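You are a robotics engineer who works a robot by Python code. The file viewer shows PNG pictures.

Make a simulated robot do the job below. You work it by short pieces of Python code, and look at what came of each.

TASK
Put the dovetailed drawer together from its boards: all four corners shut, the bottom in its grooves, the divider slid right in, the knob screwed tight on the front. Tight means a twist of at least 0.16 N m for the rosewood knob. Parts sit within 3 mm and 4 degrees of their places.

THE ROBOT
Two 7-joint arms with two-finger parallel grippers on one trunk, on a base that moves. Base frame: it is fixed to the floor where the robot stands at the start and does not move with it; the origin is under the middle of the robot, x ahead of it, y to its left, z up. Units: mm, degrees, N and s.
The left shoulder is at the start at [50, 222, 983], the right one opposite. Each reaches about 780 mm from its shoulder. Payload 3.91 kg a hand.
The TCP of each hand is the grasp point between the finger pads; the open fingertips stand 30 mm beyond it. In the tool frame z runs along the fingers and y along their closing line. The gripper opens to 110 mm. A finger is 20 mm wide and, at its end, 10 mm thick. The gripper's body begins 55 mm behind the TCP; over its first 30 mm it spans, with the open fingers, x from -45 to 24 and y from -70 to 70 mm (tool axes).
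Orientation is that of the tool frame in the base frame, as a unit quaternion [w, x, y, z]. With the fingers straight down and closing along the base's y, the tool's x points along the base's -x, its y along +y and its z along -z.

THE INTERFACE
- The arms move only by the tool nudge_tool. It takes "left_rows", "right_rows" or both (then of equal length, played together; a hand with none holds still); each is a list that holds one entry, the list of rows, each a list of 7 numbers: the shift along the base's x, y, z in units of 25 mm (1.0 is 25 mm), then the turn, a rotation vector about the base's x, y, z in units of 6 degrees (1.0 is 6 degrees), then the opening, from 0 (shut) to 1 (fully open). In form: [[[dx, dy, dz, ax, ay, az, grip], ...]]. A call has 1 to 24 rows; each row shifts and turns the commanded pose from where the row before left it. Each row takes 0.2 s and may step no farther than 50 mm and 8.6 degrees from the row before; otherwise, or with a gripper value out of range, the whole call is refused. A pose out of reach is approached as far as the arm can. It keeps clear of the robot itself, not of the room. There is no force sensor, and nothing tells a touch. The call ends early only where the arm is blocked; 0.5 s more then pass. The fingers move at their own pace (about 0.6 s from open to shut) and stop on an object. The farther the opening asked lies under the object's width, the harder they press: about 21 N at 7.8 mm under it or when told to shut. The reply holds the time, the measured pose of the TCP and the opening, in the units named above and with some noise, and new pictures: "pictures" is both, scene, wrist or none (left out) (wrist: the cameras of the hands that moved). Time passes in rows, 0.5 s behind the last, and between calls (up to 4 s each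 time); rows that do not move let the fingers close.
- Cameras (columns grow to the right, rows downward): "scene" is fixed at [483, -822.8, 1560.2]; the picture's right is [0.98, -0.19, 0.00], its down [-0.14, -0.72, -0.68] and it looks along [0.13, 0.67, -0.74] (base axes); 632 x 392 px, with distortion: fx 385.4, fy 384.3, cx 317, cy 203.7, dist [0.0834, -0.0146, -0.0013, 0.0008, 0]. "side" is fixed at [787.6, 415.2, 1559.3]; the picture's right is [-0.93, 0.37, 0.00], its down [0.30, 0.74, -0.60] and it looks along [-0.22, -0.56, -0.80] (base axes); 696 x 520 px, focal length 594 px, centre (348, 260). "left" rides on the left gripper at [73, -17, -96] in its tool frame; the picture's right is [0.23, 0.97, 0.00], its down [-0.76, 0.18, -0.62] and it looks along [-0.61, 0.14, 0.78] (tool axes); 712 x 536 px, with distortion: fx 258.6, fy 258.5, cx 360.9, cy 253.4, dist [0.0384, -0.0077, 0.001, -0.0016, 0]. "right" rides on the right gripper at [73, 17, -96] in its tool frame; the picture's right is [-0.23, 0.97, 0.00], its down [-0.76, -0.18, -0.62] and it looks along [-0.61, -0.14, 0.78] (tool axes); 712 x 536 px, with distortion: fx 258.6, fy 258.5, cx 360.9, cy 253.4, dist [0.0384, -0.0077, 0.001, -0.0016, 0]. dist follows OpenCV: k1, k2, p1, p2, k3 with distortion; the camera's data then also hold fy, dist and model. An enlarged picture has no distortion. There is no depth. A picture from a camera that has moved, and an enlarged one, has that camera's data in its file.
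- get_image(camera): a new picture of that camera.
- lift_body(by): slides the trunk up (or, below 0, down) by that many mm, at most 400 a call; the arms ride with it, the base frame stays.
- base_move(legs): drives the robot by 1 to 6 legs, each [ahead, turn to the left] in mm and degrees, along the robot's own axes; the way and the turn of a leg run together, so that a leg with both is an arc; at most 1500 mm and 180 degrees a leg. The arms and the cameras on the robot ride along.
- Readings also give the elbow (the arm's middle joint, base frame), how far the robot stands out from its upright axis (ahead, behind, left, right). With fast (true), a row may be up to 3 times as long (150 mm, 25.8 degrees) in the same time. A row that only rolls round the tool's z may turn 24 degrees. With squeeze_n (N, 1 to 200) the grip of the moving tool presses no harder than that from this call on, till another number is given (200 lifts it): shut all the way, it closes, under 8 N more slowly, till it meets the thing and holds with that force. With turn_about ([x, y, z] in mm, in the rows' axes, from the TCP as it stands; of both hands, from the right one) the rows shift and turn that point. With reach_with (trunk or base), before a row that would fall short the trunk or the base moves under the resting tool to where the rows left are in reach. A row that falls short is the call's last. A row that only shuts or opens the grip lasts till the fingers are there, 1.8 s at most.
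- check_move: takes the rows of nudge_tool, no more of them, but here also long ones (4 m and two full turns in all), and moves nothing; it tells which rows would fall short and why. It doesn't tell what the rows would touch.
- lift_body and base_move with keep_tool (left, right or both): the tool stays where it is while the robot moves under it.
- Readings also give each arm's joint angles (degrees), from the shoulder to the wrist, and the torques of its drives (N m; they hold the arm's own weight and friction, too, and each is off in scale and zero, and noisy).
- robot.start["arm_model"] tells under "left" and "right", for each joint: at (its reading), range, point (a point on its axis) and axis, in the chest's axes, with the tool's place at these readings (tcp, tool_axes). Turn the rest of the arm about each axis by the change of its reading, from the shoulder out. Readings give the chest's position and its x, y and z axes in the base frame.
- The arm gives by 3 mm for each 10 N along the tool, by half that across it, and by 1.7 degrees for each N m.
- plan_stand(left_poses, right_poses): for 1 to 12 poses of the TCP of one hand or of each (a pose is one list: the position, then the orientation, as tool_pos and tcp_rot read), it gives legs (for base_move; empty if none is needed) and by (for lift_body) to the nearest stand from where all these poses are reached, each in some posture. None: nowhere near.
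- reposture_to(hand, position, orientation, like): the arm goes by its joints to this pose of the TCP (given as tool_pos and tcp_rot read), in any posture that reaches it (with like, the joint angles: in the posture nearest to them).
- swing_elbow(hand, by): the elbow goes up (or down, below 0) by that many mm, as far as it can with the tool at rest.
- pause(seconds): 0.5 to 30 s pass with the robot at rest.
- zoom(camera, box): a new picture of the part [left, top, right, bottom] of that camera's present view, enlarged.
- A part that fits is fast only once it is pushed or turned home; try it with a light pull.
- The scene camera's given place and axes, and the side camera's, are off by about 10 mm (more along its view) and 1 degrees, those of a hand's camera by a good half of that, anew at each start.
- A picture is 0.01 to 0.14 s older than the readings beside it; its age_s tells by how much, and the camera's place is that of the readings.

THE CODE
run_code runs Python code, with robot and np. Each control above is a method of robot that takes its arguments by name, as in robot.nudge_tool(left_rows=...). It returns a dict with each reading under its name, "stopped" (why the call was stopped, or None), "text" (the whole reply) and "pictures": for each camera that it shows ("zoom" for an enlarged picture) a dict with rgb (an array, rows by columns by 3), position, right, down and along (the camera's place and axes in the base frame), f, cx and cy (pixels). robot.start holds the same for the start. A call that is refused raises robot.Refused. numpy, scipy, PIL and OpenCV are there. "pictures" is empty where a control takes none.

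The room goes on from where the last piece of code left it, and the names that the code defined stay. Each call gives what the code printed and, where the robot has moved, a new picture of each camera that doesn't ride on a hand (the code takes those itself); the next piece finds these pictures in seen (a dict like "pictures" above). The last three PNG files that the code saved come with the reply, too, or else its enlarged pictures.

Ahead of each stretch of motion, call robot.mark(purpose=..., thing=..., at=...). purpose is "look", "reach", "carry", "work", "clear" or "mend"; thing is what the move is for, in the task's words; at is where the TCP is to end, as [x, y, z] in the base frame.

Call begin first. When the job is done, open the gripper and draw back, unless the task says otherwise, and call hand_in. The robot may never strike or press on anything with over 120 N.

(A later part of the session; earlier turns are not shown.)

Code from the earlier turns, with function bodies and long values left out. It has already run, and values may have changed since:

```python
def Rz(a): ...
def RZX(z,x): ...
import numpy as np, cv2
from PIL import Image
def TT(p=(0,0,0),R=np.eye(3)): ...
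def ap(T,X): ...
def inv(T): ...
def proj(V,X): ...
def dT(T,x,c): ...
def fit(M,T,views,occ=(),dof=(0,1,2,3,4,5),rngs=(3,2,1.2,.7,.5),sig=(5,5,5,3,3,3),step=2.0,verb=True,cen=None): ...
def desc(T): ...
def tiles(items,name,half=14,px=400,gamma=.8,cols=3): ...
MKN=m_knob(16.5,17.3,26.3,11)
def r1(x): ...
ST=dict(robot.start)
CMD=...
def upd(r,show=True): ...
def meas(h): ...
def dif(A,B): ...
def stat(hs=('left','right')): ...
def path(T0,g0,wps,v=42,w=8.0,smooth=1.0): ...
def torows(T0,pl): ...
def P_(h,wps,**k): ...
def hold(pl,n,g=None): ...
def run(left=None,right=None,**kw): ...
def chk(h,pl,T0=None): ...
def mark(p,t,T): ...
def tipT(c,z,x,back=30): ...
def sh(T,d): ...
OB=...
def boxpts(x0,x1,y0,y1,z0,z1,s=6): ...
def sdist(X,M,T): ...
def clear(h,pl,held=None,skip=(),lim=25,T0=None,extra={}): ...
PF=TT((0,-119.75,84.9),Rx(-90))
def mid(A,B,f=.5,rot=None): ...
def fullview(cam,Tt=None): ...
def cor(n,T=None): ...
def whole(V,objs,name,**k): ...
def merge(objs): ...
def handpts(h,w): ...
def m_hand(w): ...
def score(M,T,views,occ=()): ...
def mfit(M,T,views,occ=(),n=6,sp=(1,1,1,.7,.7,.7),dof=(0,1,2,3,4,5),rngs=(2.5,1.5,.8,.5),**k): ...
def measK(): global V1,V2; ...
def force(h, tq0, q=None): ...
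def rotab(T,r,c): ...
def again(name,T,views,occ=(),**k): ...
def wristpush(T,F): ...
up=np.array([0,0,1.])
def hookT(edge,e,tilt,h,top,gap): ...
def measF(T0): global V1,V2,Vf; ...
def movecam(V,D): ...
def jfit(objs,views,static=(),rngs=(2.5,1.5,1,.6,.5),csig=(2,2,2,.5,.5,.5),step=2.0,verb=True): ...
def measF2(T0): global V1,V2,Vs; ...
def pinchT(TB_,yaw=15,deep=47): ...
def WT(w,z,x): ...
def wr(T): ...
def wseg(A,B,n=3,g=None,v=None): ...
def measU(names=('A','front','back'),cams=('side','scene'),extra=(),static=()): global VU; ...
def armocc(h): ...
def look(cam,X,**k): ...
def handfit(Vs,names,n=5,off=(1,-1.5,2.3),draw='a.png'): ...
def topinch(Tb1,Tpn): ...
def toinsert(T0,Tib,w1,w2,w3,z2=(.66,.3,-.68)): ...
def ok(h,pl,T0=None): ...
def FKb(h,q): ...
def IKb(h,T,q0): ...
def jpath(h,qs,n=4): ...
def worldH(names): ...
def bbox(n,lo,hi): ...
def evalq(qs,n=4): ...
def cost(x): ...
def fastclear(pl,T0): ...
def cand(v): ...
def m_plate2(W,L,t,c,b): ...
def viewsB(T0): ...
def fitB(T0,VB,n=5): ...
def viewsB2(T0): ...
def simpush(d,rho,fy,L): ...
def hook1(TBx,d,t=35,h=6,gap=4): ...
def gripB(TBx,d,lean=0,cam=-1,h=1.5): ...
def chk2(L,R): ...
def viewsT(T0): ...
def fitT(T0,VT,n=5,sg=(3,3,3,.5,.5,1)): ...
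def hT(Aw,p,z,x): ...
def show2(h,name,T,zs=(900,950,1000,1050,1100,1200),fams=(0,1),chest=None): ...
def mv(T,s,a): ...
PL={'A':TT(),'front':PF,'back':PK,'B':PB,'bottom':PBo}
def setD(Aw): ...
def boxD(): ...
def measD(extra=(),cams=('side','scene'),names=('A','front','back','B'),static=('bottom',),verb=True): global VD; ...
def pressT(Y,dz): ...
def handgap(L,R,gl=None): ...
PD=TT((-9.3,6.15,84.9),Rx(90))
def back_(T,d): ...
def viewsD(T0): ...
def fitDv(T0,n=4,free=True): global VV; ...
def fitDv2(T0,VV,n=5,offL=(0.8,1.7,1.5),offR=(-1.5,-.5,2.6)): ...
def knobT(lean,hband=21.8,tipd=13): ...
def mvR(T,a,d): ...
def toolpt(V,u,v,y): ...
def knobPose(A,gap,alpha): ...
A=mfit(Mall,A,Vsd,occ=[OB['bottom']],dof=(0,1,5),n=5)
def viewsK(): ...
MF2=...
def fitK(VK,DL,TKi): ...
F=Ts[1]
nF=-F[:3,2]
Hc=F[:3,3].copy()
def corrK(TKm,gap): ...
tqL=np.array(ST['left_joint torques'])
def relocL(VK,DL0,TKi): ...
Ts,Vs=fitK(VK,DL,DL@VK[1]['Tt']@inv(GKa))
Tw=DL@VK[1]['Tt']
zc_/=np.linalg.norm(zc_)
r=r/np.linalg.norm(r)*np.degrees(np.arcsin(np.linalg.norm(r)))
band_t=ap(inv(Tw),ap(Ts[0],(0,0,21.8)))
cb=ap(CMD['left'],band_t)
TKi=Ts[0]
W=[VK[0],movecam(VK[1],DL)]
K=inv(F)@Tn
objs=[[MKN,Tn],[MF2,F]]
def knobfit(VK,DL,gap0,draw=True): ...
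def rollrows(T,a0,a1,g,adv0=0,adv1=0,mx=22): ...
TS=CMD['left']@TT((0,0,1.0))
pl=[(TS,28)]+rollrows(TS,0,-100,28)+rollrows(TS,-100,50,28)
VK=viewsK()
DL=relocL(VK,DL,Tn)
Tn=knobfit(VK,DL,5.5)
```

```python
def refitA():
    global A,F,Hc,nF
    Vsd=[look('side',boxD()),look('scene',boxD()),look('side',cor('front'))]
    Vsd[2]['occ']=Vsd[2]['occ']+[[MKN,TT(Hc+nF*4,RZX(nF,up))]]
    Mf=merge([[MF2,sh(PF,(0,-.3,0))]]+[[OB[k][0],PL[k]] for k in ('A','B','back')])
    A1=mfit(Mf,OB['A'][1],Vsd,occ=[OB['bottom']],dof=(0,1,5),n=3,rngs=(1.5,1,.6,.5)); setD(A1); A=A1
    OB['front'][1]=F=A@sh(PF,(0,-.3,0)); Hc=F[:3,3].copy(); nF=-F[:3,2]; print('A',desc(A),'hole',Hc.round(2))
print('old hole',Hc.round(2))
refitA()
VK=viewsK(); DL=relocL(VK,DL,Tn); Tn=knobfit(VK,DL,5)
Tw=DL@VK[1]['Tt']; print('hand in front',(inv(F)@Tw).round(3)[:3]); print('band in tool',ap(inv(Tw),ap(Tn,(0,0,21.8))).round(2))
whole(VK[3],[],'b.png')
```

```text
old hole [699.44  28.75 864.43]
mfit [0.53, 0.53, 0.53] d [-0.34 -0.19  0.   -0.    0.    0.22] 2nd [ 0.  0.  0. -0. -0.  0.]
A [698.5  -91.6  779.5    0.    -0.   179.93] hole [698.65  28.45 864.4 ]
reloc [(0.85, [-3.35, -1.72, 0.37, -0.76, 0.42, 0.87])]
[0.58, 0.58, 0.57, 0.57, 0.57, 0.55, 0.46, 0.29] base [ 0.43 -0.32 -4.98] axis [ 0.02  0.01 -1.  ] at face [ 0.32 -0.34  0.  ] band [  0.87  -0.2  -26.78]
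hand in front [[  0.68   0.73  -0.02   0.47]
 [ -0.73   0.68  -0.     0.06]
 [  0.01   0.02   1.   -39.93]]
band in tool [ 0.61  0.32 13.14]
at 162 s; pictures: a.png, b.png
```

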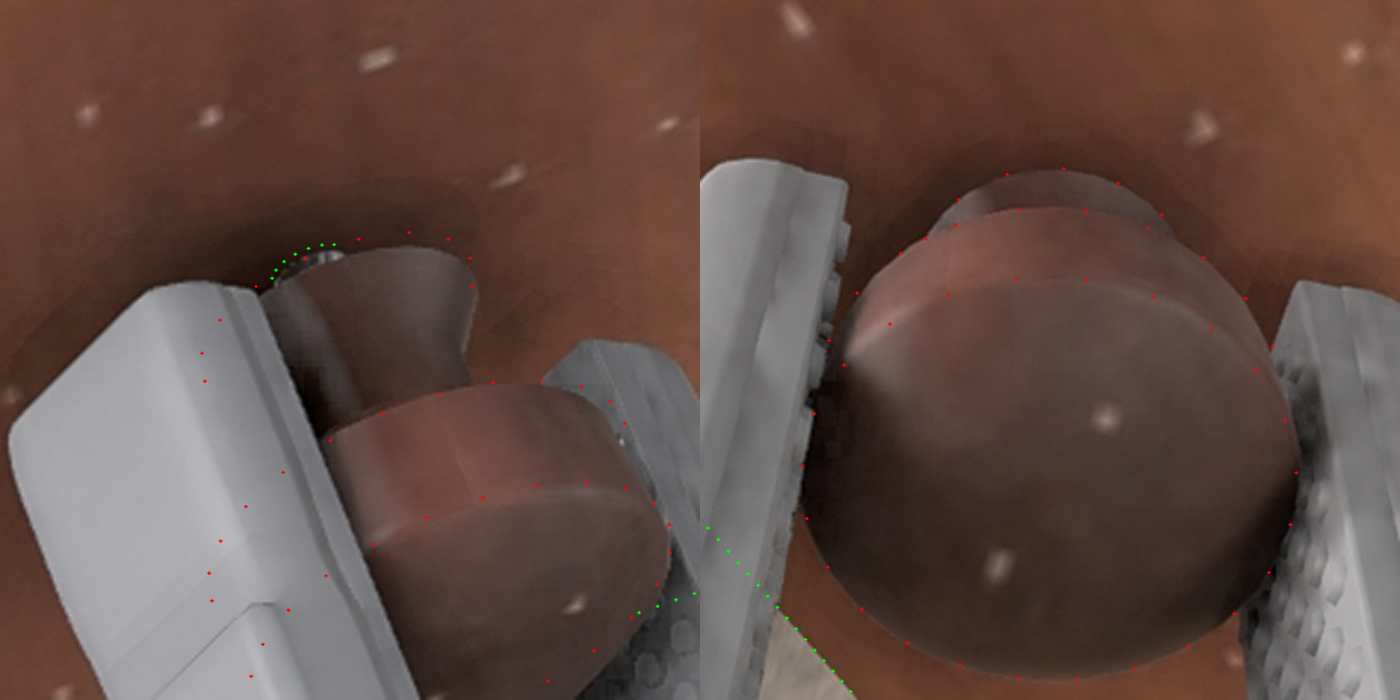

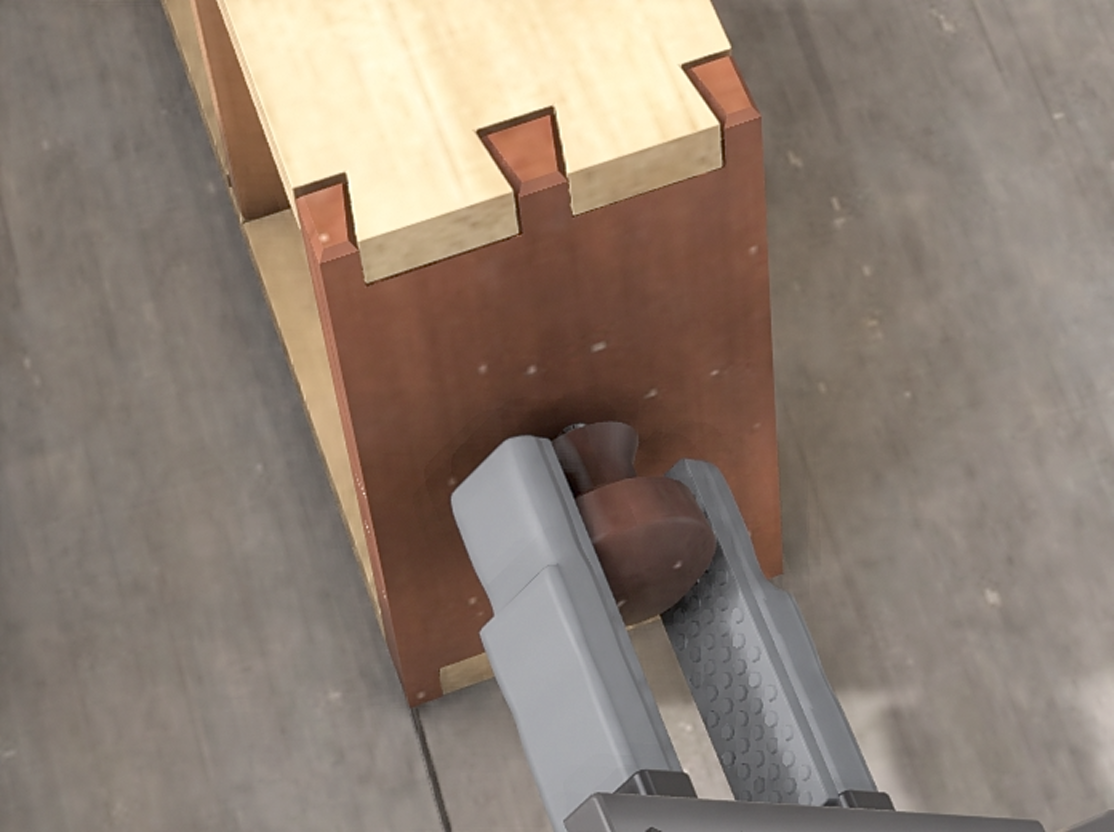

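```python
def sideK(): 
    Xs=ap(OB['A'][1],[(x,y,z) for x in (-28,28) for y in (-118,-175) for z in (68,102)]); return look('side',Xs)
S0=sideK(); m0=meas('left'); tq1=np.array(ST['left_joint torques']); Tc=CMD['left'].copy()
run(left=[(Tc@TT((0,0,-2.5)),28)]); stat(('left',)); print(dif(meas('left'),m0),force('left',tq1))
S1=sideK()
tiles([(S0,Hc+nF*12,[]),(S1,Hc+nF*12,[])],'a.png',half=26,px=700,cols=2)
```

```text
t 162.1 chest [271.3, -0.4, 1153.1] [272.8, -2.5, 0.1]
left [701.0, 69.3, 865.1] meas-cmd [ 3.17 -1.66 -1.94  0.42 -1.08  0.44] w 32.4 
   q [41.7, 42.1, -72.4, 79.6, -16.5, 54.5, -160.0] el [481.3, 407.0, 983.4] 
   tq [10.01, 3.46, 5.92, 4.19, 0.96, 0.91, -0.09]
[-0.4  0.2 -0.1  0.   0.   0. ] [-2.31  4.2   1.25  0.06 -0.01  0.3 ]
at 162 s; pictures: scene, side, a.png
```

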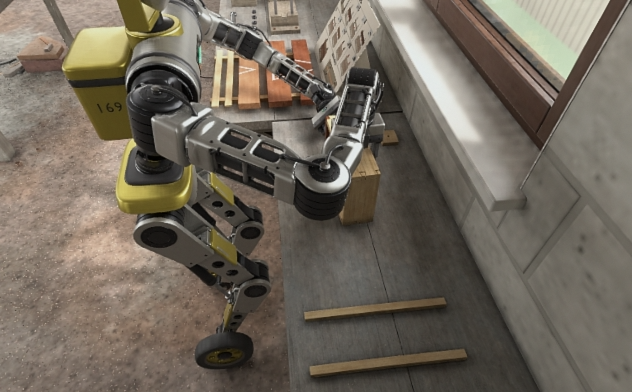

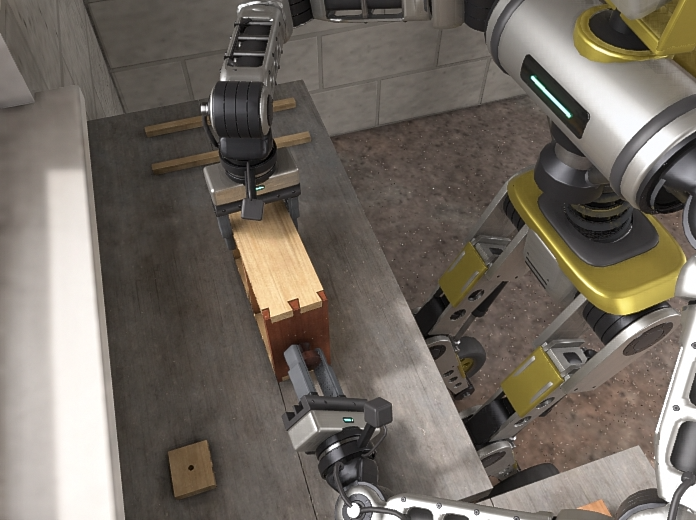

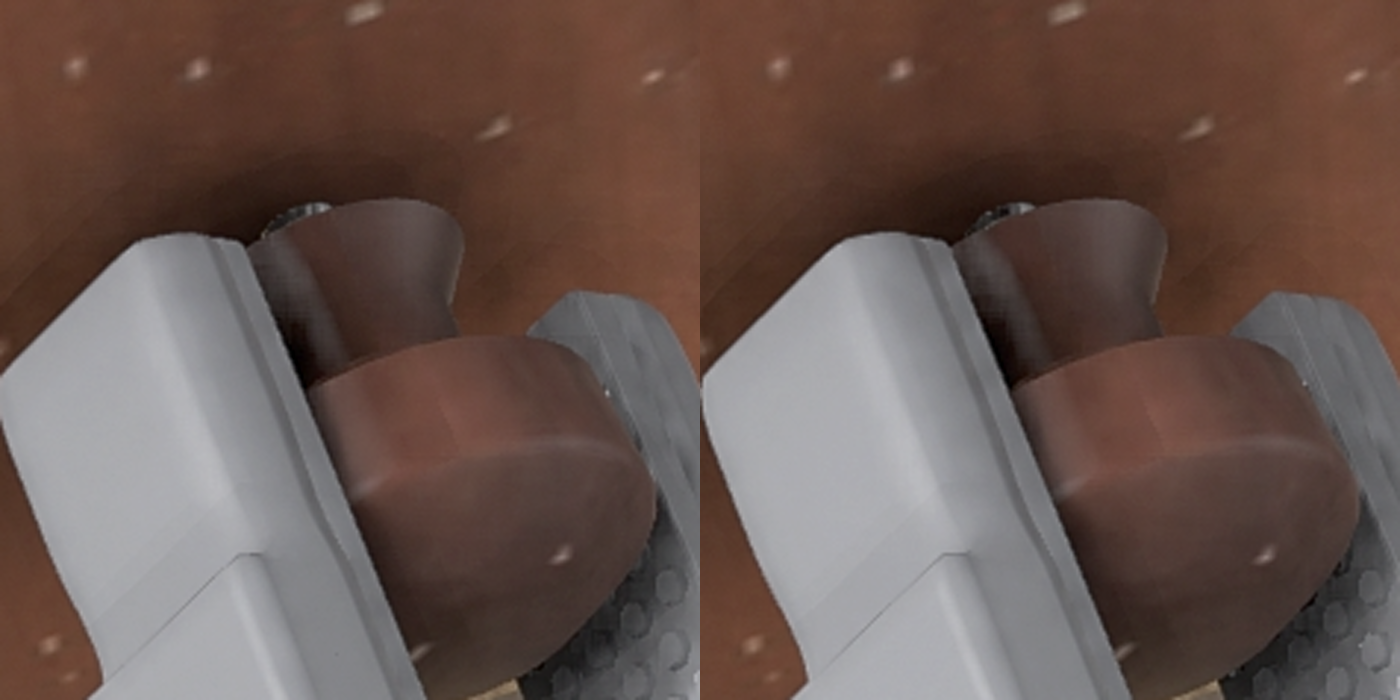

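```python
run(left=[(Tc@TT((0,0,-4.8)),28)]); stat(('left',)); print(dif(meas('left'),m0),force('left',tq1))
S1=sideK()
tiles([(S0,Hc+nF*12,[]),(S1,Hc+nF*12,[])],'a.png',half=26,px=700,cols=2)
```

```text
t 162.6 chest [271.3, -0.5, 1153.1] [272.8, -2.5, 0.1]
left [701.1, 69.4, 864.9] meas-cmd [ 3.27 -3.86 -2.15  0.43 -1.11  0.26] w 32.4 
   q [41.7, 42.1, -72.4, 79.3, -16.6, 54.8, -160.0] el [481.3, 407.0, 983.4] 
   tq [10.62, 4.6, 6.52, 2.64, 1.07, 1.0, -0.04]
[-0.3   0.3  -0.3   0.01 -0.03 -0.18] [ 2.76  7.39 -0.91 -0.49  0.05 -0.69]
at 163 s; pictures: scene, side, a.png
```

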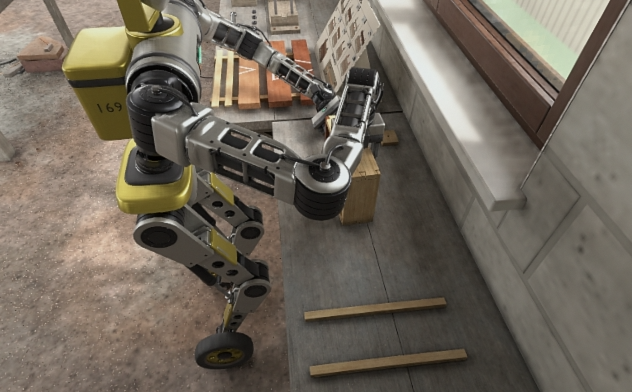

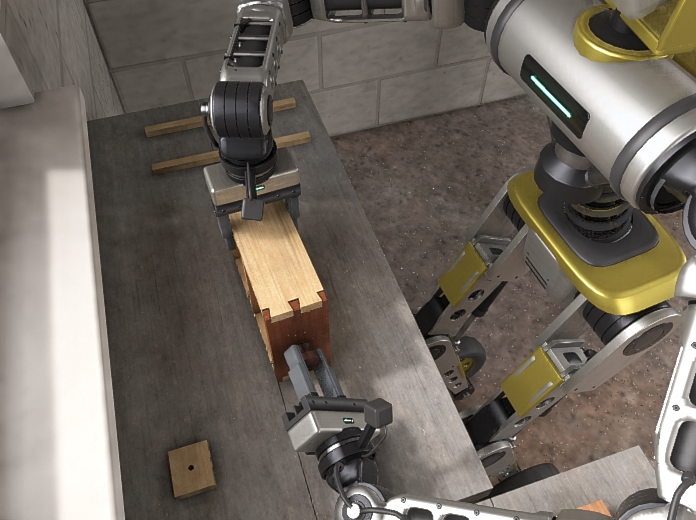

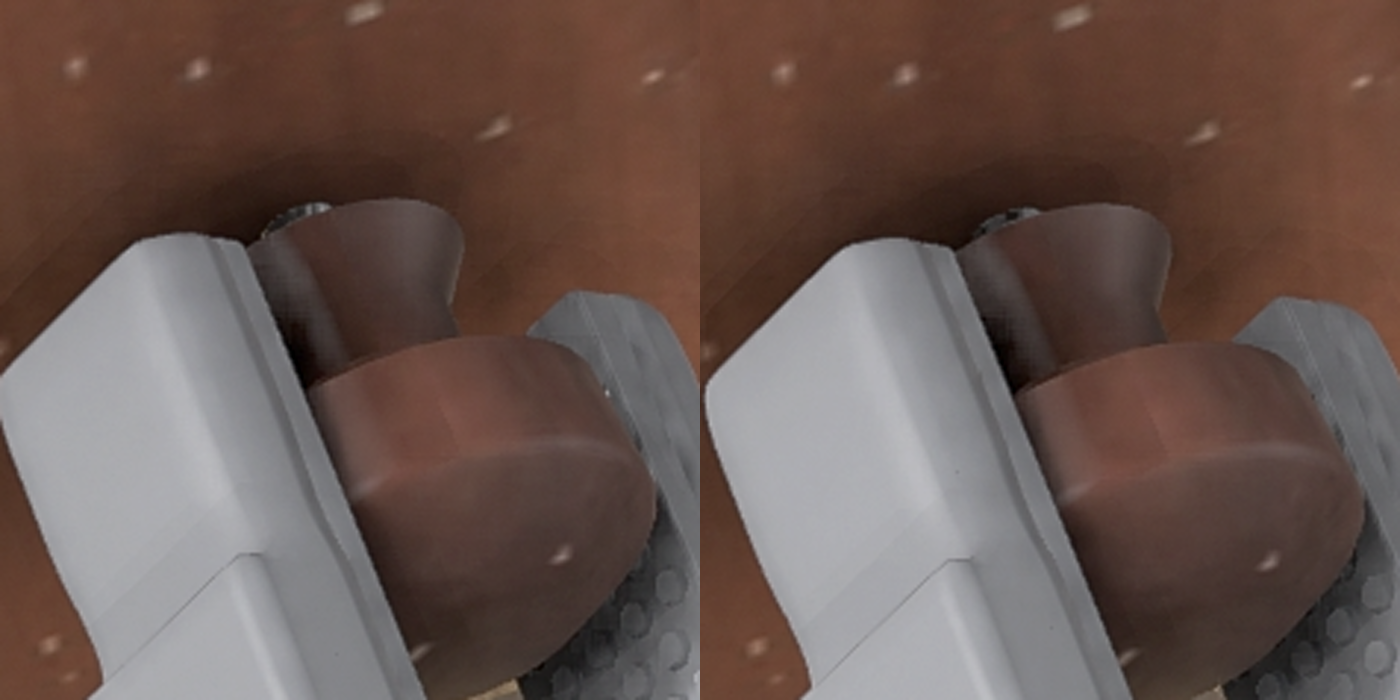

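```python
TS=Tc@TT((0,0,-.4),Rz(-42))     # roll 0 = camera up
print(TS[:3,0].round(3),TS[:3,2].round(3))
def kview(name=None):
    """knob head as seen by the left camera, unwrapped in the tool frame"""
    Tt=meas('left'); V=look('left',ap(Tt,[(x,y,z) for x in (-22,22) for y in (-22,22) for z in (0,40)])); return V
def knobstate(V,gap):
    Tt=V['Tt']; Wd=DL@Tt; zb=float((Wd[:3,3]-Hc)@nF)-gap   # tool z of the knob's base
    g=np.linspace(-15,15,151); X,Y=np.meshgrid(g,g); R2=X**2+Y**2; Z=zb-(31-4.7*R2/16.5**2)
    u=proj(V,ap(Tt,np.c_[X.ravel(),Y.ravel(),Z.ravel()])).reshape(151,151,2).astype(np.float32)
    im=cv2.remap(np.ascontiguousarray(V['rgb']),u[...,0],u[...,1],cv2.INTER_LINEAR); gr=im.astype(np.float32).mean(2)
    d=cv2.GaussianBlur(gr,(0,0),2)-cv2.GaussianBlur(gr,(0,0),7); d[R2>13.5**2]=0; out=[]
    for i in range(2):
        j=np.unravel_index(np.argmax(d),d.shape); out.append((X[j],Y[j],d[j])); d[(X-X[j])**2+(Y-Y[j])**2<9]=0
    out.sort(key=lambda p:p[0]**2+p[1]**2); (x0,y0,_),(x1,y1,_)=out
    roll=np.degrees(np.arctan2(np.cross(up,Tt[:3,0])@Tt[:3,2],up@Tt[:3,0]))
    ang=np.degrees(np.arctan2(y1-y0,x1-x0))
    print('roll',round(roll,1),'specks',np.round(out,1).tolist(),'dist',round(np.hypot(x1-x0,y1-y0),1),'angle in hand',round(ang),'abs',round((ang+roll)%360))
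    return im
ims=[knobstate(kview(),5.2)]
A0_,A1_=-110,55
def stroke(a_from,g=28,a0=A0_,a1=A1_,go=43):
    T=TS@TT(R=Rz(a_from))
    pl=[(T,go)]+rollrows(TS,a_from,a0,go,mx=23.5)+[(TS@TT(R=Rz(a0)),g)]+rollrows(TS,a0,a1,g,mx=23.5)
    return pl
pl=[(TS@TT(R=Rz(42)),28)]+stroke(42)
print(len(pl),max(round(float(np.linalg.norm(dif(b[0],a[0])[3:])),1) for a,b in zip(pl,pl[1:])),ok('left',pl)); clear('left',pl,lim=16,skip=('knob',))
run(left=pl); stat(('left',))
ims.append(knobstate(kview(),4.6)); S2=sideK()
Image.fromarray(cv2.resize(np.hstack(ims),None,fx=3,fy=3)).save('b.png')
tiles([(S0,Hc+nF*12,[]),(S2,Hc+nF*12,[])],'a.png',half=26,px=700,cols=2)
```

```text
[-0.01 -0.    1.  ] [-0. -1. -0.]
roll 43.5 specks [[-2.2, -2.4, 27.4], [9.6, 2.0, 26.7]] dist 12.6 angle in hand 20 abs 64
20 21.4 ok
clear left 20 [(('fing', 'front'), (10.3, 0)), (('wrist', 'bench2'), (10.5, 0))]
t 167.8 chest [271.2, 0.0, 1153.4] [272.8, -2.4, 0.1]
left [698.5, 68.8, 864.8] meas-cmd [ 0.68 -0.06 -2.23  0.36 -1.03  0.18] w 32.4 
   q [37.6, 40.8, -65.5, 79.6, -23.0, 55.8, -168.6] el [473.2, 401.3, 969.7] 
   tq [8.75, 3.15, 4.65, 1.99, 0.32, -0.18, -0.1]
roll 56.2 specks [[3.2, 1.0, 39.1], [-11.6, 3.8, 21.9]] dist 15.1 angle in hand 169 abs 226
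at 168 s; pictures: scene, side, b.png, a.png
```

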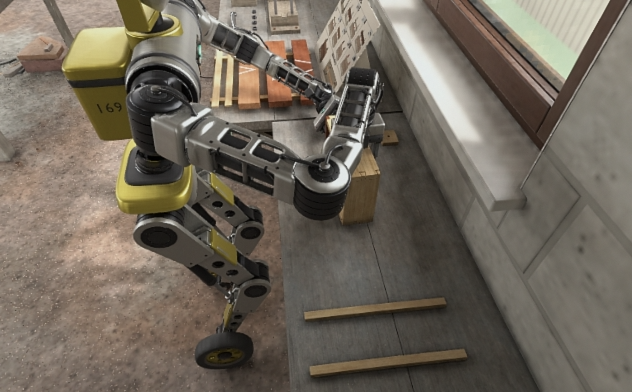

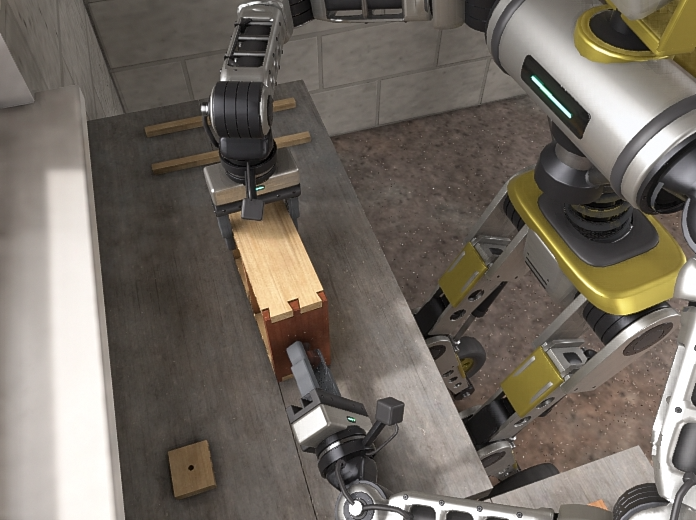

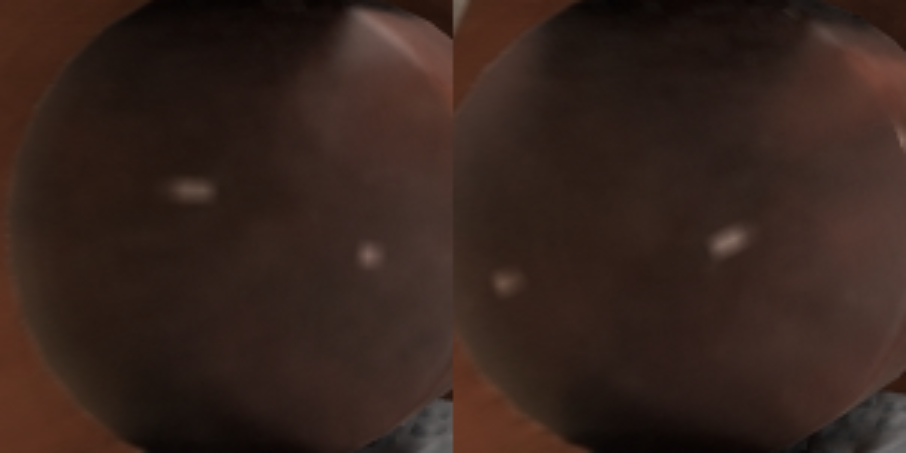

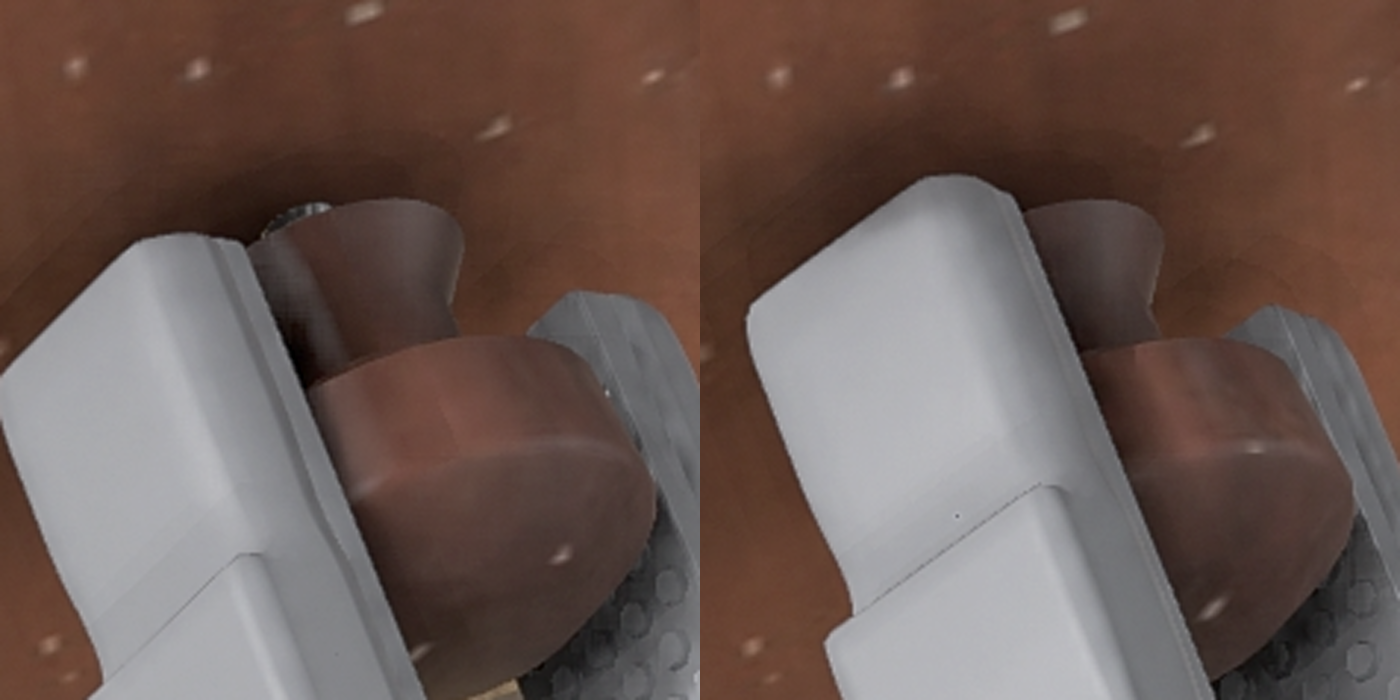

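```python
import io,contextlib
def kang(gap):
    s=io.StringIO()
    with contextlib.redirect_stdout(s): im=knobstate(kview(),gap)
    t=s.getvalue().strip(); return im,float(t.split('abs')[1]),t
last=226; total=145+162; gap=4.6; ims=[]
for i in range(4):
    pl=stroke(A1_)
    good=run(left=pl); gap=max(gap-.57,0)
    im,ab,t=kang(gap); ims.append(im); d=(ab-last)%360; last=ab; total+=d
    print(i,'turned',d,'total',total,'|',t,'| q7',ST['left_joint angles'][6],'tq7',ST['left_joint torques'][6],'el',ST['left_elbow'],dif(meas('left'),CMD['left']))
    if not good or abs(d-165)>22 or ST['left_elbow'][2]<930: break
S2=sideK(); stat(('right',))
Image.fromarray(cv2.resize(np.hstack(ims),None,fx=2,fy=2)).save('b.png')
tiles([(S0,Hc+nF*12,[]),(S2,Hc+nF*12,[])],'a.png',half=26,px=700,cols=2)
```

```text
0 turned 165.0 total 472.0 | roll 56.5 specks [[-4.2, 0.0, 33.8], [7.0, -5.4, 30.6]] dist 12.4 angle in hand -26 abs 31 | q7 -166.3 tq7 -0.13 el [463.9, 400.4, 960.2] [ 1.88  0.74 -1.63  0.16 -1.18  0.07]
1 turned 168.0 total 640.0 | roll 56.2 specks [[3.8, -1.2, 36.9], [-7.6, 7.6, 20.1]] dist 14.4 angle in hand 142 abs 199 | q7 -164.6 tq7 -0.11 el [465.5, 396.8, 955.2] [ 1.98  0.54 -1.63  0.05 -0.77  0.02]
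2 turned 160.0 total 800.0 | roll 56.4 specks [[-2.6, 1.8, 35.2], [4.0, -8.6, 21.2]] dist 12.3 angle in hand -58 abs 359 | q7 -164.6 tq7 -0.06 el [462.4, 395.9, 956.2] [ 2.38  0.84 -1.73  0.46 -1.03  0.49]
3 turned 171.0 total 971.0 | roll 56.1 specks [[3.6, -2.8, 33.5], [-1.8, 9.4, 20.7]] dist 13.3 angle in hand 114 abs 170 | q7 -164.0 tq7 -0.13 el [462.2, 395.3, 953.6] [ 2.58  0.04 -1.83  0.35 -0.77  0.43]
t 188.9 chest [271.6, -0.1, 1153.3] [272.9, -2.5, 0.1]
right [699.9, -130.5, 938.3] meas-cmd [ 2.6   2.13  2.8   0.16 -0.16 -0.09] w 79.8 
   q [79.1, 37.7, -81.2, 105.1, 82.2, -93.9, 157.1] el [566.9, -389.7, 1110.0] 
   tq [8.67, 2.08, 1.86, -0.63, -0.57, -0.15, 0.3]
at 189 s; pictures: scene, side, b.png, a.png
```

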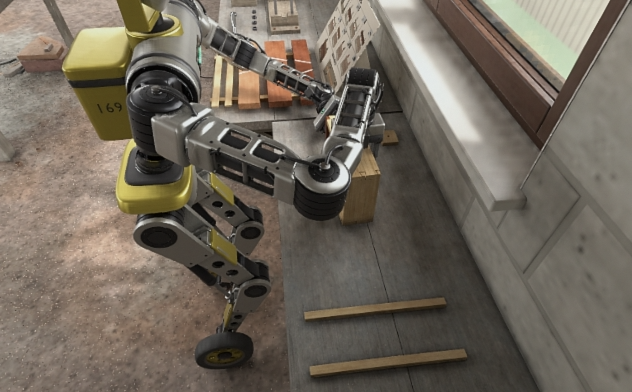

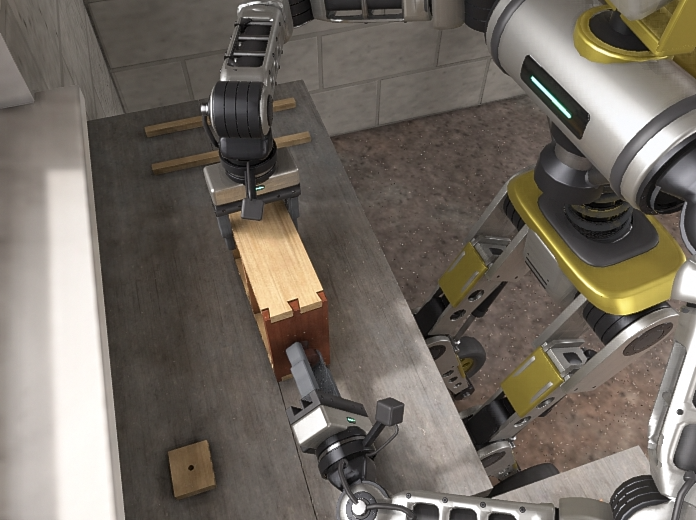

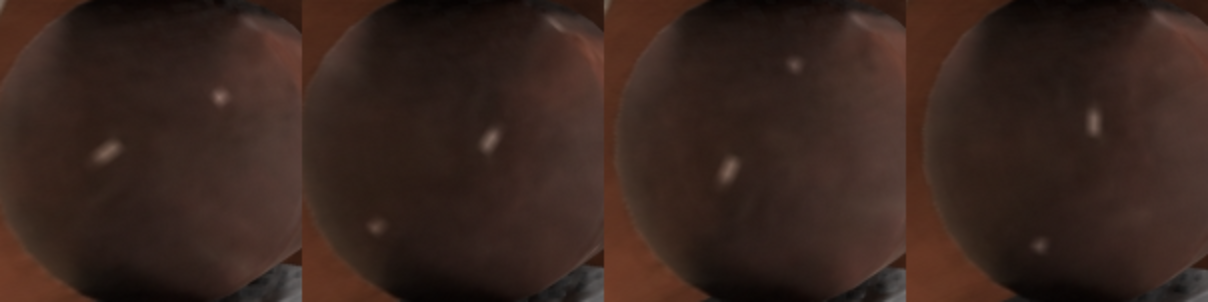

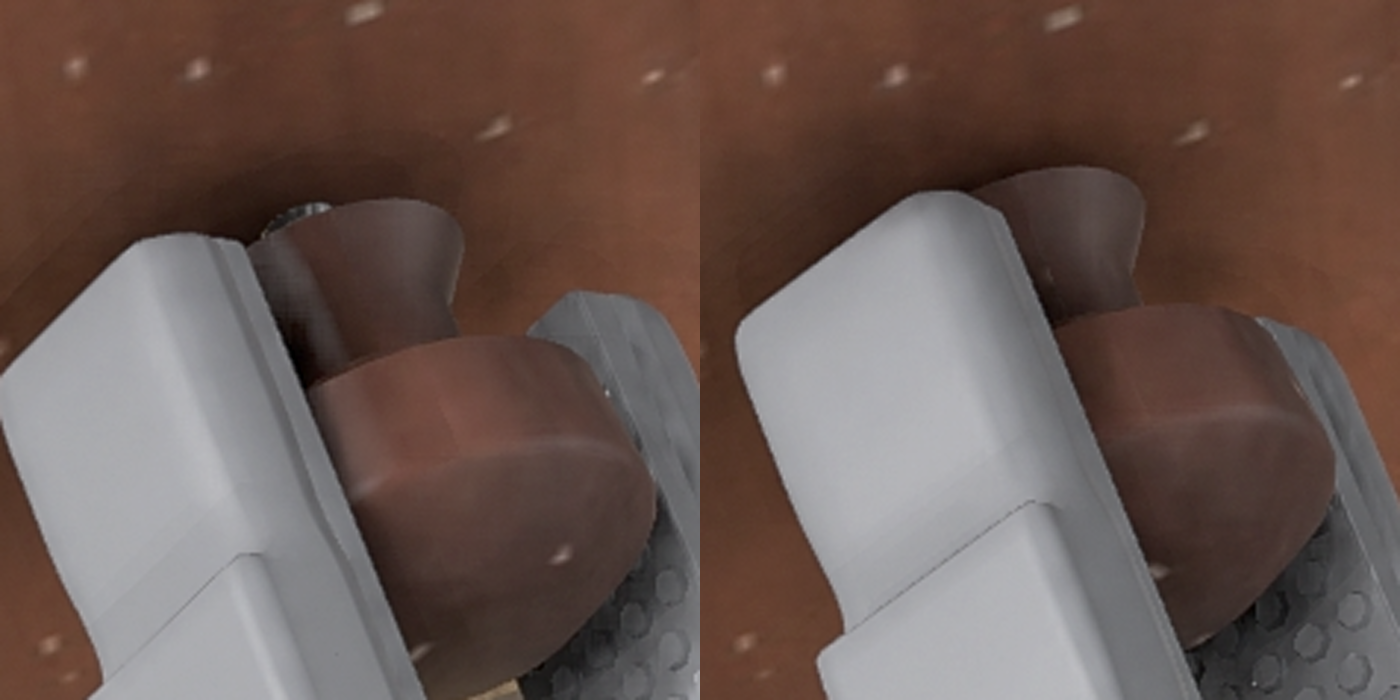

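```python
gap=2.0; ims=[]
for i in range(4):
    pl=stroke(A1_,g=0)
    good=run(left=pl); gap=max(gap-.69,0)
    im,ab,t=kang(gap); ims.append(im); d=(ab-last)%360; last=ab; total+=d
    print(i,'turned',d,'total',total,'|',t,'| q7',ST['left_joint angles'][6],'tq7',ST['left_joint torques'][6],'w',ST['left_grip_width'],'el',ST['left_elbow'],dif(meas('left'),CMD['left']))
    if not good or abs(d-165)>18 or ST['left_elbow'][2]<930: break
S2=sideK(); stat(('right',))
Image.fromarray(cv2.resize(np.hstack(ims),None,fx=2,fy=2)).save('b.png')
tiles([(S0,Hc+nF*12,[]),(S2,Hc+nF*12,[])],'a.png',half=26,px=700,cols=2)
```

```text
0 turned 158.0 total 1129.0 | roll 56.4 specks [[-0.8, 3.2, 33.5], [-0.4, -9.6, 16.6]] dist 12.8 angle in hand -88 abs 328 | q7 -164.7 tq7 -0.16 w 32.2 el [463.2, 393.6, 960.3] [ 2.98 -0.26 -1.93  0.41 -1.18  0.33]
1 turned 173.0 total 1302.0 | roll 56.3 specks [[1.8, -3.8, 32.1], [3.0, 9.4, 24.7]] dist 13.3 angle in hand 85 abs 141 | q7 -164.0 tq7 -0.1 w 32.2 el [464.6, 393.8, 956.2] [ 2.98 -0.16 -1.83  0.28 -1.    0.2 ]
2 turned 133.0 total 1435.0 | roll 55.9 specks [[2.4, 3.8, 36.5], [-8.6, -4.8, 22.1]] dist 14.0 angle in hand -142 abs 274 | q7 -163.3 tq7 -0.48 w 32.2 el [462.6, 394.6, 953.2] [ 3.08  1.14 -2.23  0.36 -0.51  0.18]
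t 205.2 chest [273.4, 0.2, 1153.3] [272.8, -2.4, 0.1]
right [699.9, -130.6, 938.2] meas-cmd [ 2.6   2.03  2.7   0.32 -0.33 -0.09] w 79.8 
   q [79.1, 37.7, -81.3, 105.2, 82.1, -93.8, 157.1] el [571.2, -388.3, 1111.0] 
   tq [8.71, 2.22, 2.0, -0.29, -0.52, -0.08, 0.31]
at 205 s; pictures: scene, side, b.png, a.png
```

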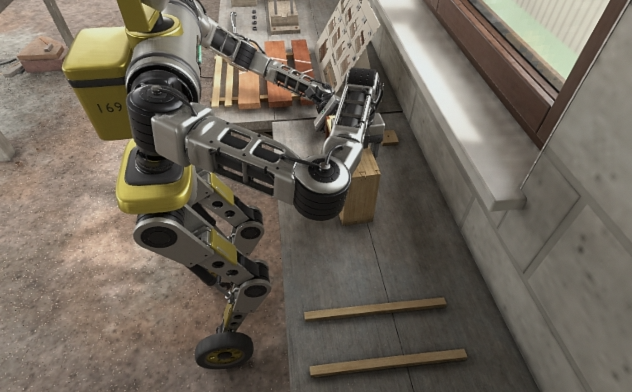

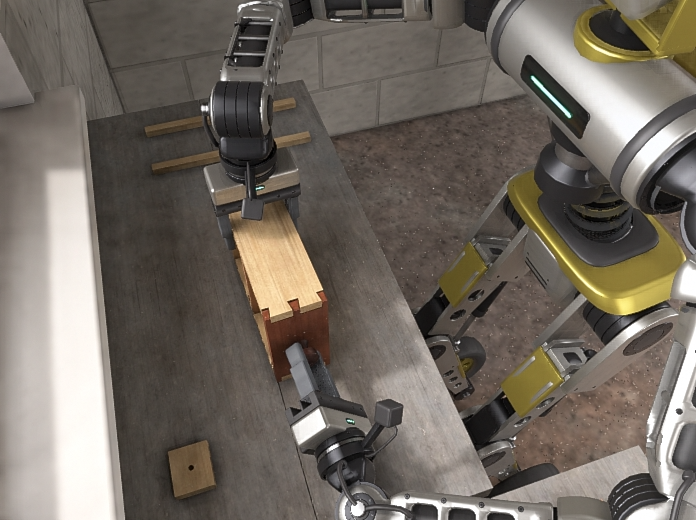

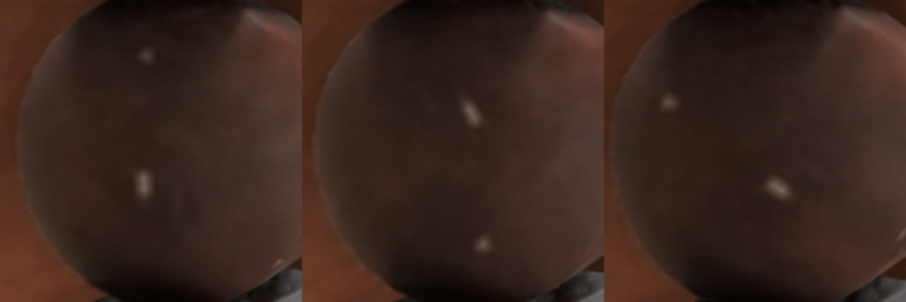

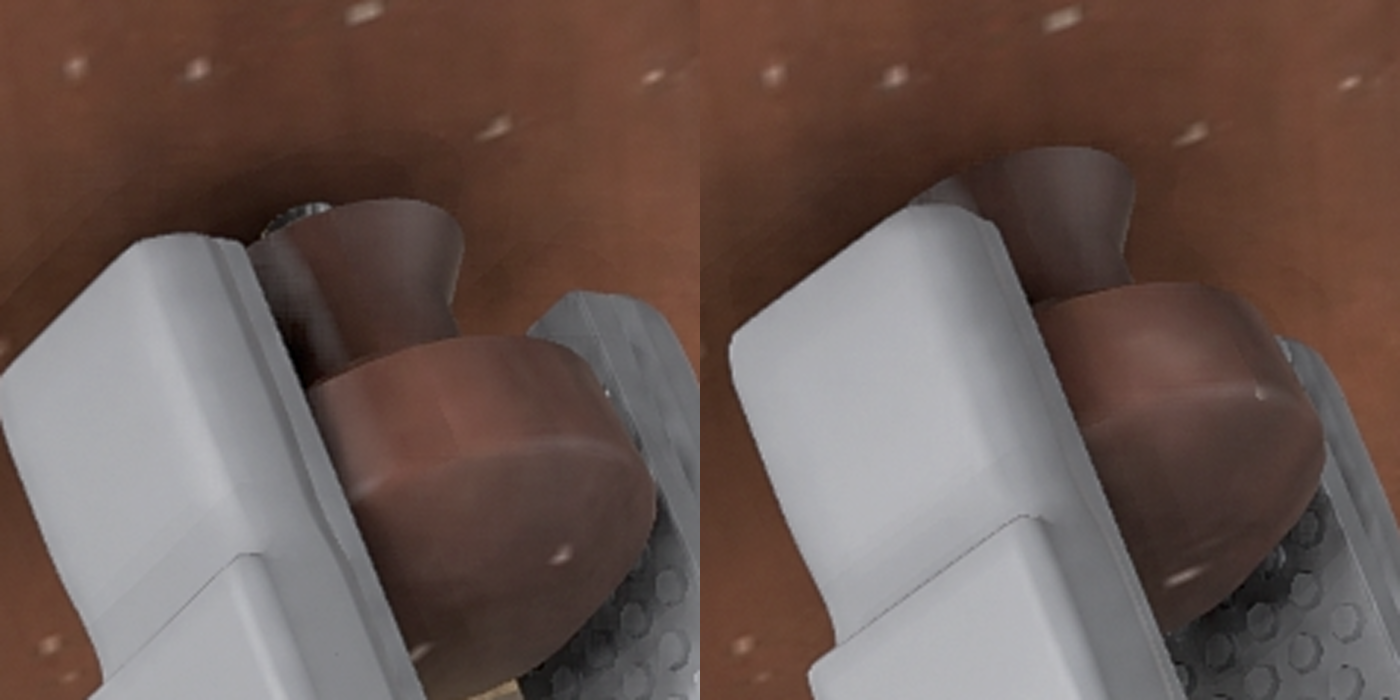

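```python
OB['knob'][1]=TT(Hc,RZX(nF,up)); OB['div'][1]=OB['A'][1]@PD
Tl=CMD['left'].copy(); Tr=CMD['right'].copy()
Lw=sh(Tl,(1,26,5)); Lend=TT((640,120,1010),RZX((.15,-.85,-.5),(0,0,1)))
Lm=mid(Lw,Lend,.45); Lm[:3,3]=(680,104,935)
plL=[(Tl,60)]+path(Tl,60,[(Lw,70,14),(Lm,80,28,7),(Lend,90,28,7)])
Rup=sh(Tr,(2,2,78)); Rend=TT((740,-370,960),RZX((.35,0,-.94),(.2,1,0))); Rend=TT((740,-370,960),RZX((.35,0,-.94),(-1,.35,0)))
Rm=mid(Rup,Rend,.45); Rm[:3,3]=(715,-265,1015)
plR=[(sh(Tr,(1,1,4.5)),0),(sh(Tr,(1,1,4.5)),104)]+path(sh(Tr,(1,1,4.5)),104,[(Rup,104,26),(Rm,104,38,7),(Rend,104,36,7)])
print(len(plL),len(plR)); chk2(plL,plR)
clear('left',plL,lim=30); clear('right',plR[2:],T0=plR[1][0],lim=30); print(min(handgap(plL,plR)))
show2('right','end',Rend); show2('left','end',Lend)
```

```text
14 17
every row is in reach
clear left 14 [(('wrist', 'bench2'), (4.4, 2)), (('fing', 'front'), (10.3, 0)), (('fing', 'knob'), (11.7, 3)), (('wrist', 'easel'), (13.9, 3)), (('fing', 'bottom'), (19.7, 0)), (('body', 'table'), (24.9, 0)), (('fing', 'B'), (25.1, 2))]
clear right 15 [(('fing', 'B'), (11.5, 2)), (('fing', 'bottom'), (24.7, 1)), (('fing', 'div'), (28.5, 1))]
143
end wrist [ 674. -370. 1138.]
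    el [ 495 -300  922] [ 33  14  18 107] [-169  123 -175] [  11 -123    5]
    el [ 456 -396  950] [ 28  36   3 107] [-142  113 -151] [  38 -113   29]
    el [ 434 -452  999] [ 30  51 -10 107] [-126  102 -140] [  54 -102   40]
    el [ 423 -484 1052] [ 37  63 -26 107] [-116   90 -133] [ 64 -90  47]
    el [ 419 -499 1096] [ 52  71 -47 107] [-110   81 -129] [ 70 -81  51]
    el [ 424 -498 1204] [ 124   71 -133  107] [ -95   59 -124] [ 85 -59  56]
end wrist [ 611.  282. 1105.]
    el [420 343 898] [ 16  24   1 127] [-96  95 -34] [ 84 -95 146]
    el [412 417 945] [ 18  41 -10 127] [-87  77 -34] [ 93 -77 146]
    el [412 462 999] [ 24  55 -22 127] [-80  62 -35] [100 -62 145]
    el [ 415  485 1046] [ 34  64 -36 127] [-73  52 -38] [107 -52 142]
    el [ 421  499 1097] [ 55  71 -62 127] [-65  42 -44] [115 -42 136]
    el [ 439  493 1200] [ 118   68 -133  127] [-32  25 -70] [148 -25 110]
at 205 s; pictures: scene, side
```

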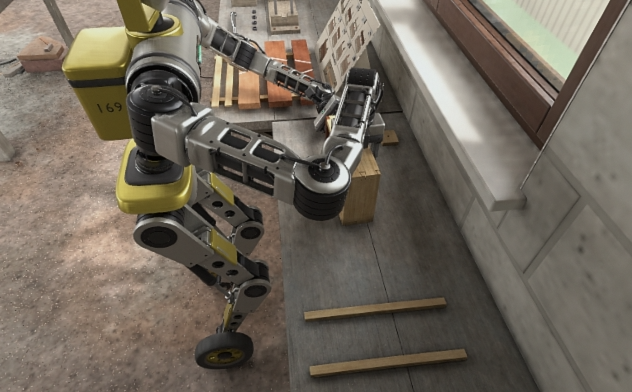

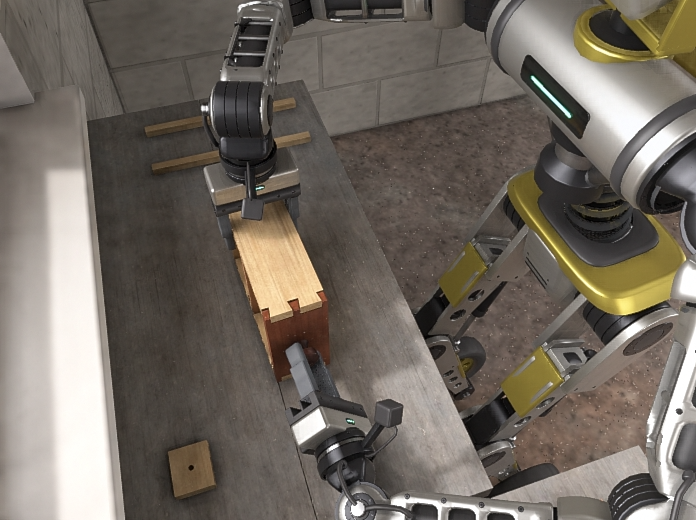

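```python
Lw=rotab(sh(Tl,(0,25,6)),(8,0,0),Tl[:3,3]+(0,25,6)); print(wr(Lw).round())
Lend=TT((620,120,1010),RZX((.15,-.85,-.5),(0,0,1))); Lm=mid(Lw,Lend,.45); Lm[:3,3]=(672,104,935)
plL=[(Tl,62)]+path(Tl,62,[(Lw,72,12,4),(Lm,80,26,6),(Lend,90,26,6)])
plR2=[(Tr,0)]+plR
clear('left',plL,lim=30); chk2(plL,plR2)
mark('clear','drawer',Lend)
run(left=plL,right=plR2); stat()
OB['front'][0]=MF2
Vs=measD(static=('bottom','div','knob'))
Z=[look('side',boxD()),look('scene',boxD())]
whole(Z[0],[],'a.png'); whole(Z[1],[],'b.png'); whole(look('left',np.vstack([boxD(),Hc+nF*35])),[],'c.png')
```

```text
[698. 282. 900.]
clear left 16 [(('fing', 'front'), (10.3, 0)), (('wrist', 'bench2'), (12.0, 1)), (('fing', 'knob'), (12.9, 0)), (('wrist', 'easel'), (17.2, 2)), (('fing', 'bottom'), (19.7, 0)), (('fing', 'B'), (24.5, 3)), (('body', 'table'), (24.9, 0))]
every row is in reach
t 210.1 chest [273.0, 0.5, 1151.8] [272.8, -2.4, 0.1]
left [622.0, 119.6, 1008.7] meas-cmd [ 2.   -0.4  -1.3   0.39 -0.46 -0.46] w 89.0 
   q [74.1, 75.3, -83.6, 130.5, -59.6, 35.1, -47.7] el [411.4, 504.3, 1130.5] 
   tq [6.46, 1.37, 5.1, 0.97, 0.3, -0.51, -0.02]
right [741.2, -368.5, 955.1] meas-cmd [ 1.2   1.5  -4.9  -0.04  0.31 -0.48] w 103.9 
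   q [77.2, 74.2, -78.4, 106.1, 75.6, -73.3, 54.1] el [422.3, -503.7, 1134.7] 
   tq [10.53, 1.77, 6.01, 0.68, -0.09, 0.2, 0.15]
mfit [0.54, 0.54, 0.54, 0.54] d [ 0.36 -0.    0.   -0.    0.   -0.16] 2nd [ 0. -0.  0.  0. -0. -0.]
A [698.86 -91.04 779.5    0.    -0.   179.72] score 1685
   front [-0.03 -1.53  2.49 -0.49  0.23  0.87]
   back [-0.09  1.25  0.15  0.03  0.09  1.24]
   B [-0.28 -0.14  0.92 -0.   -0.67  0.05]
at 210 s; pictures: scene, side, a.png, b.png, c.png
```

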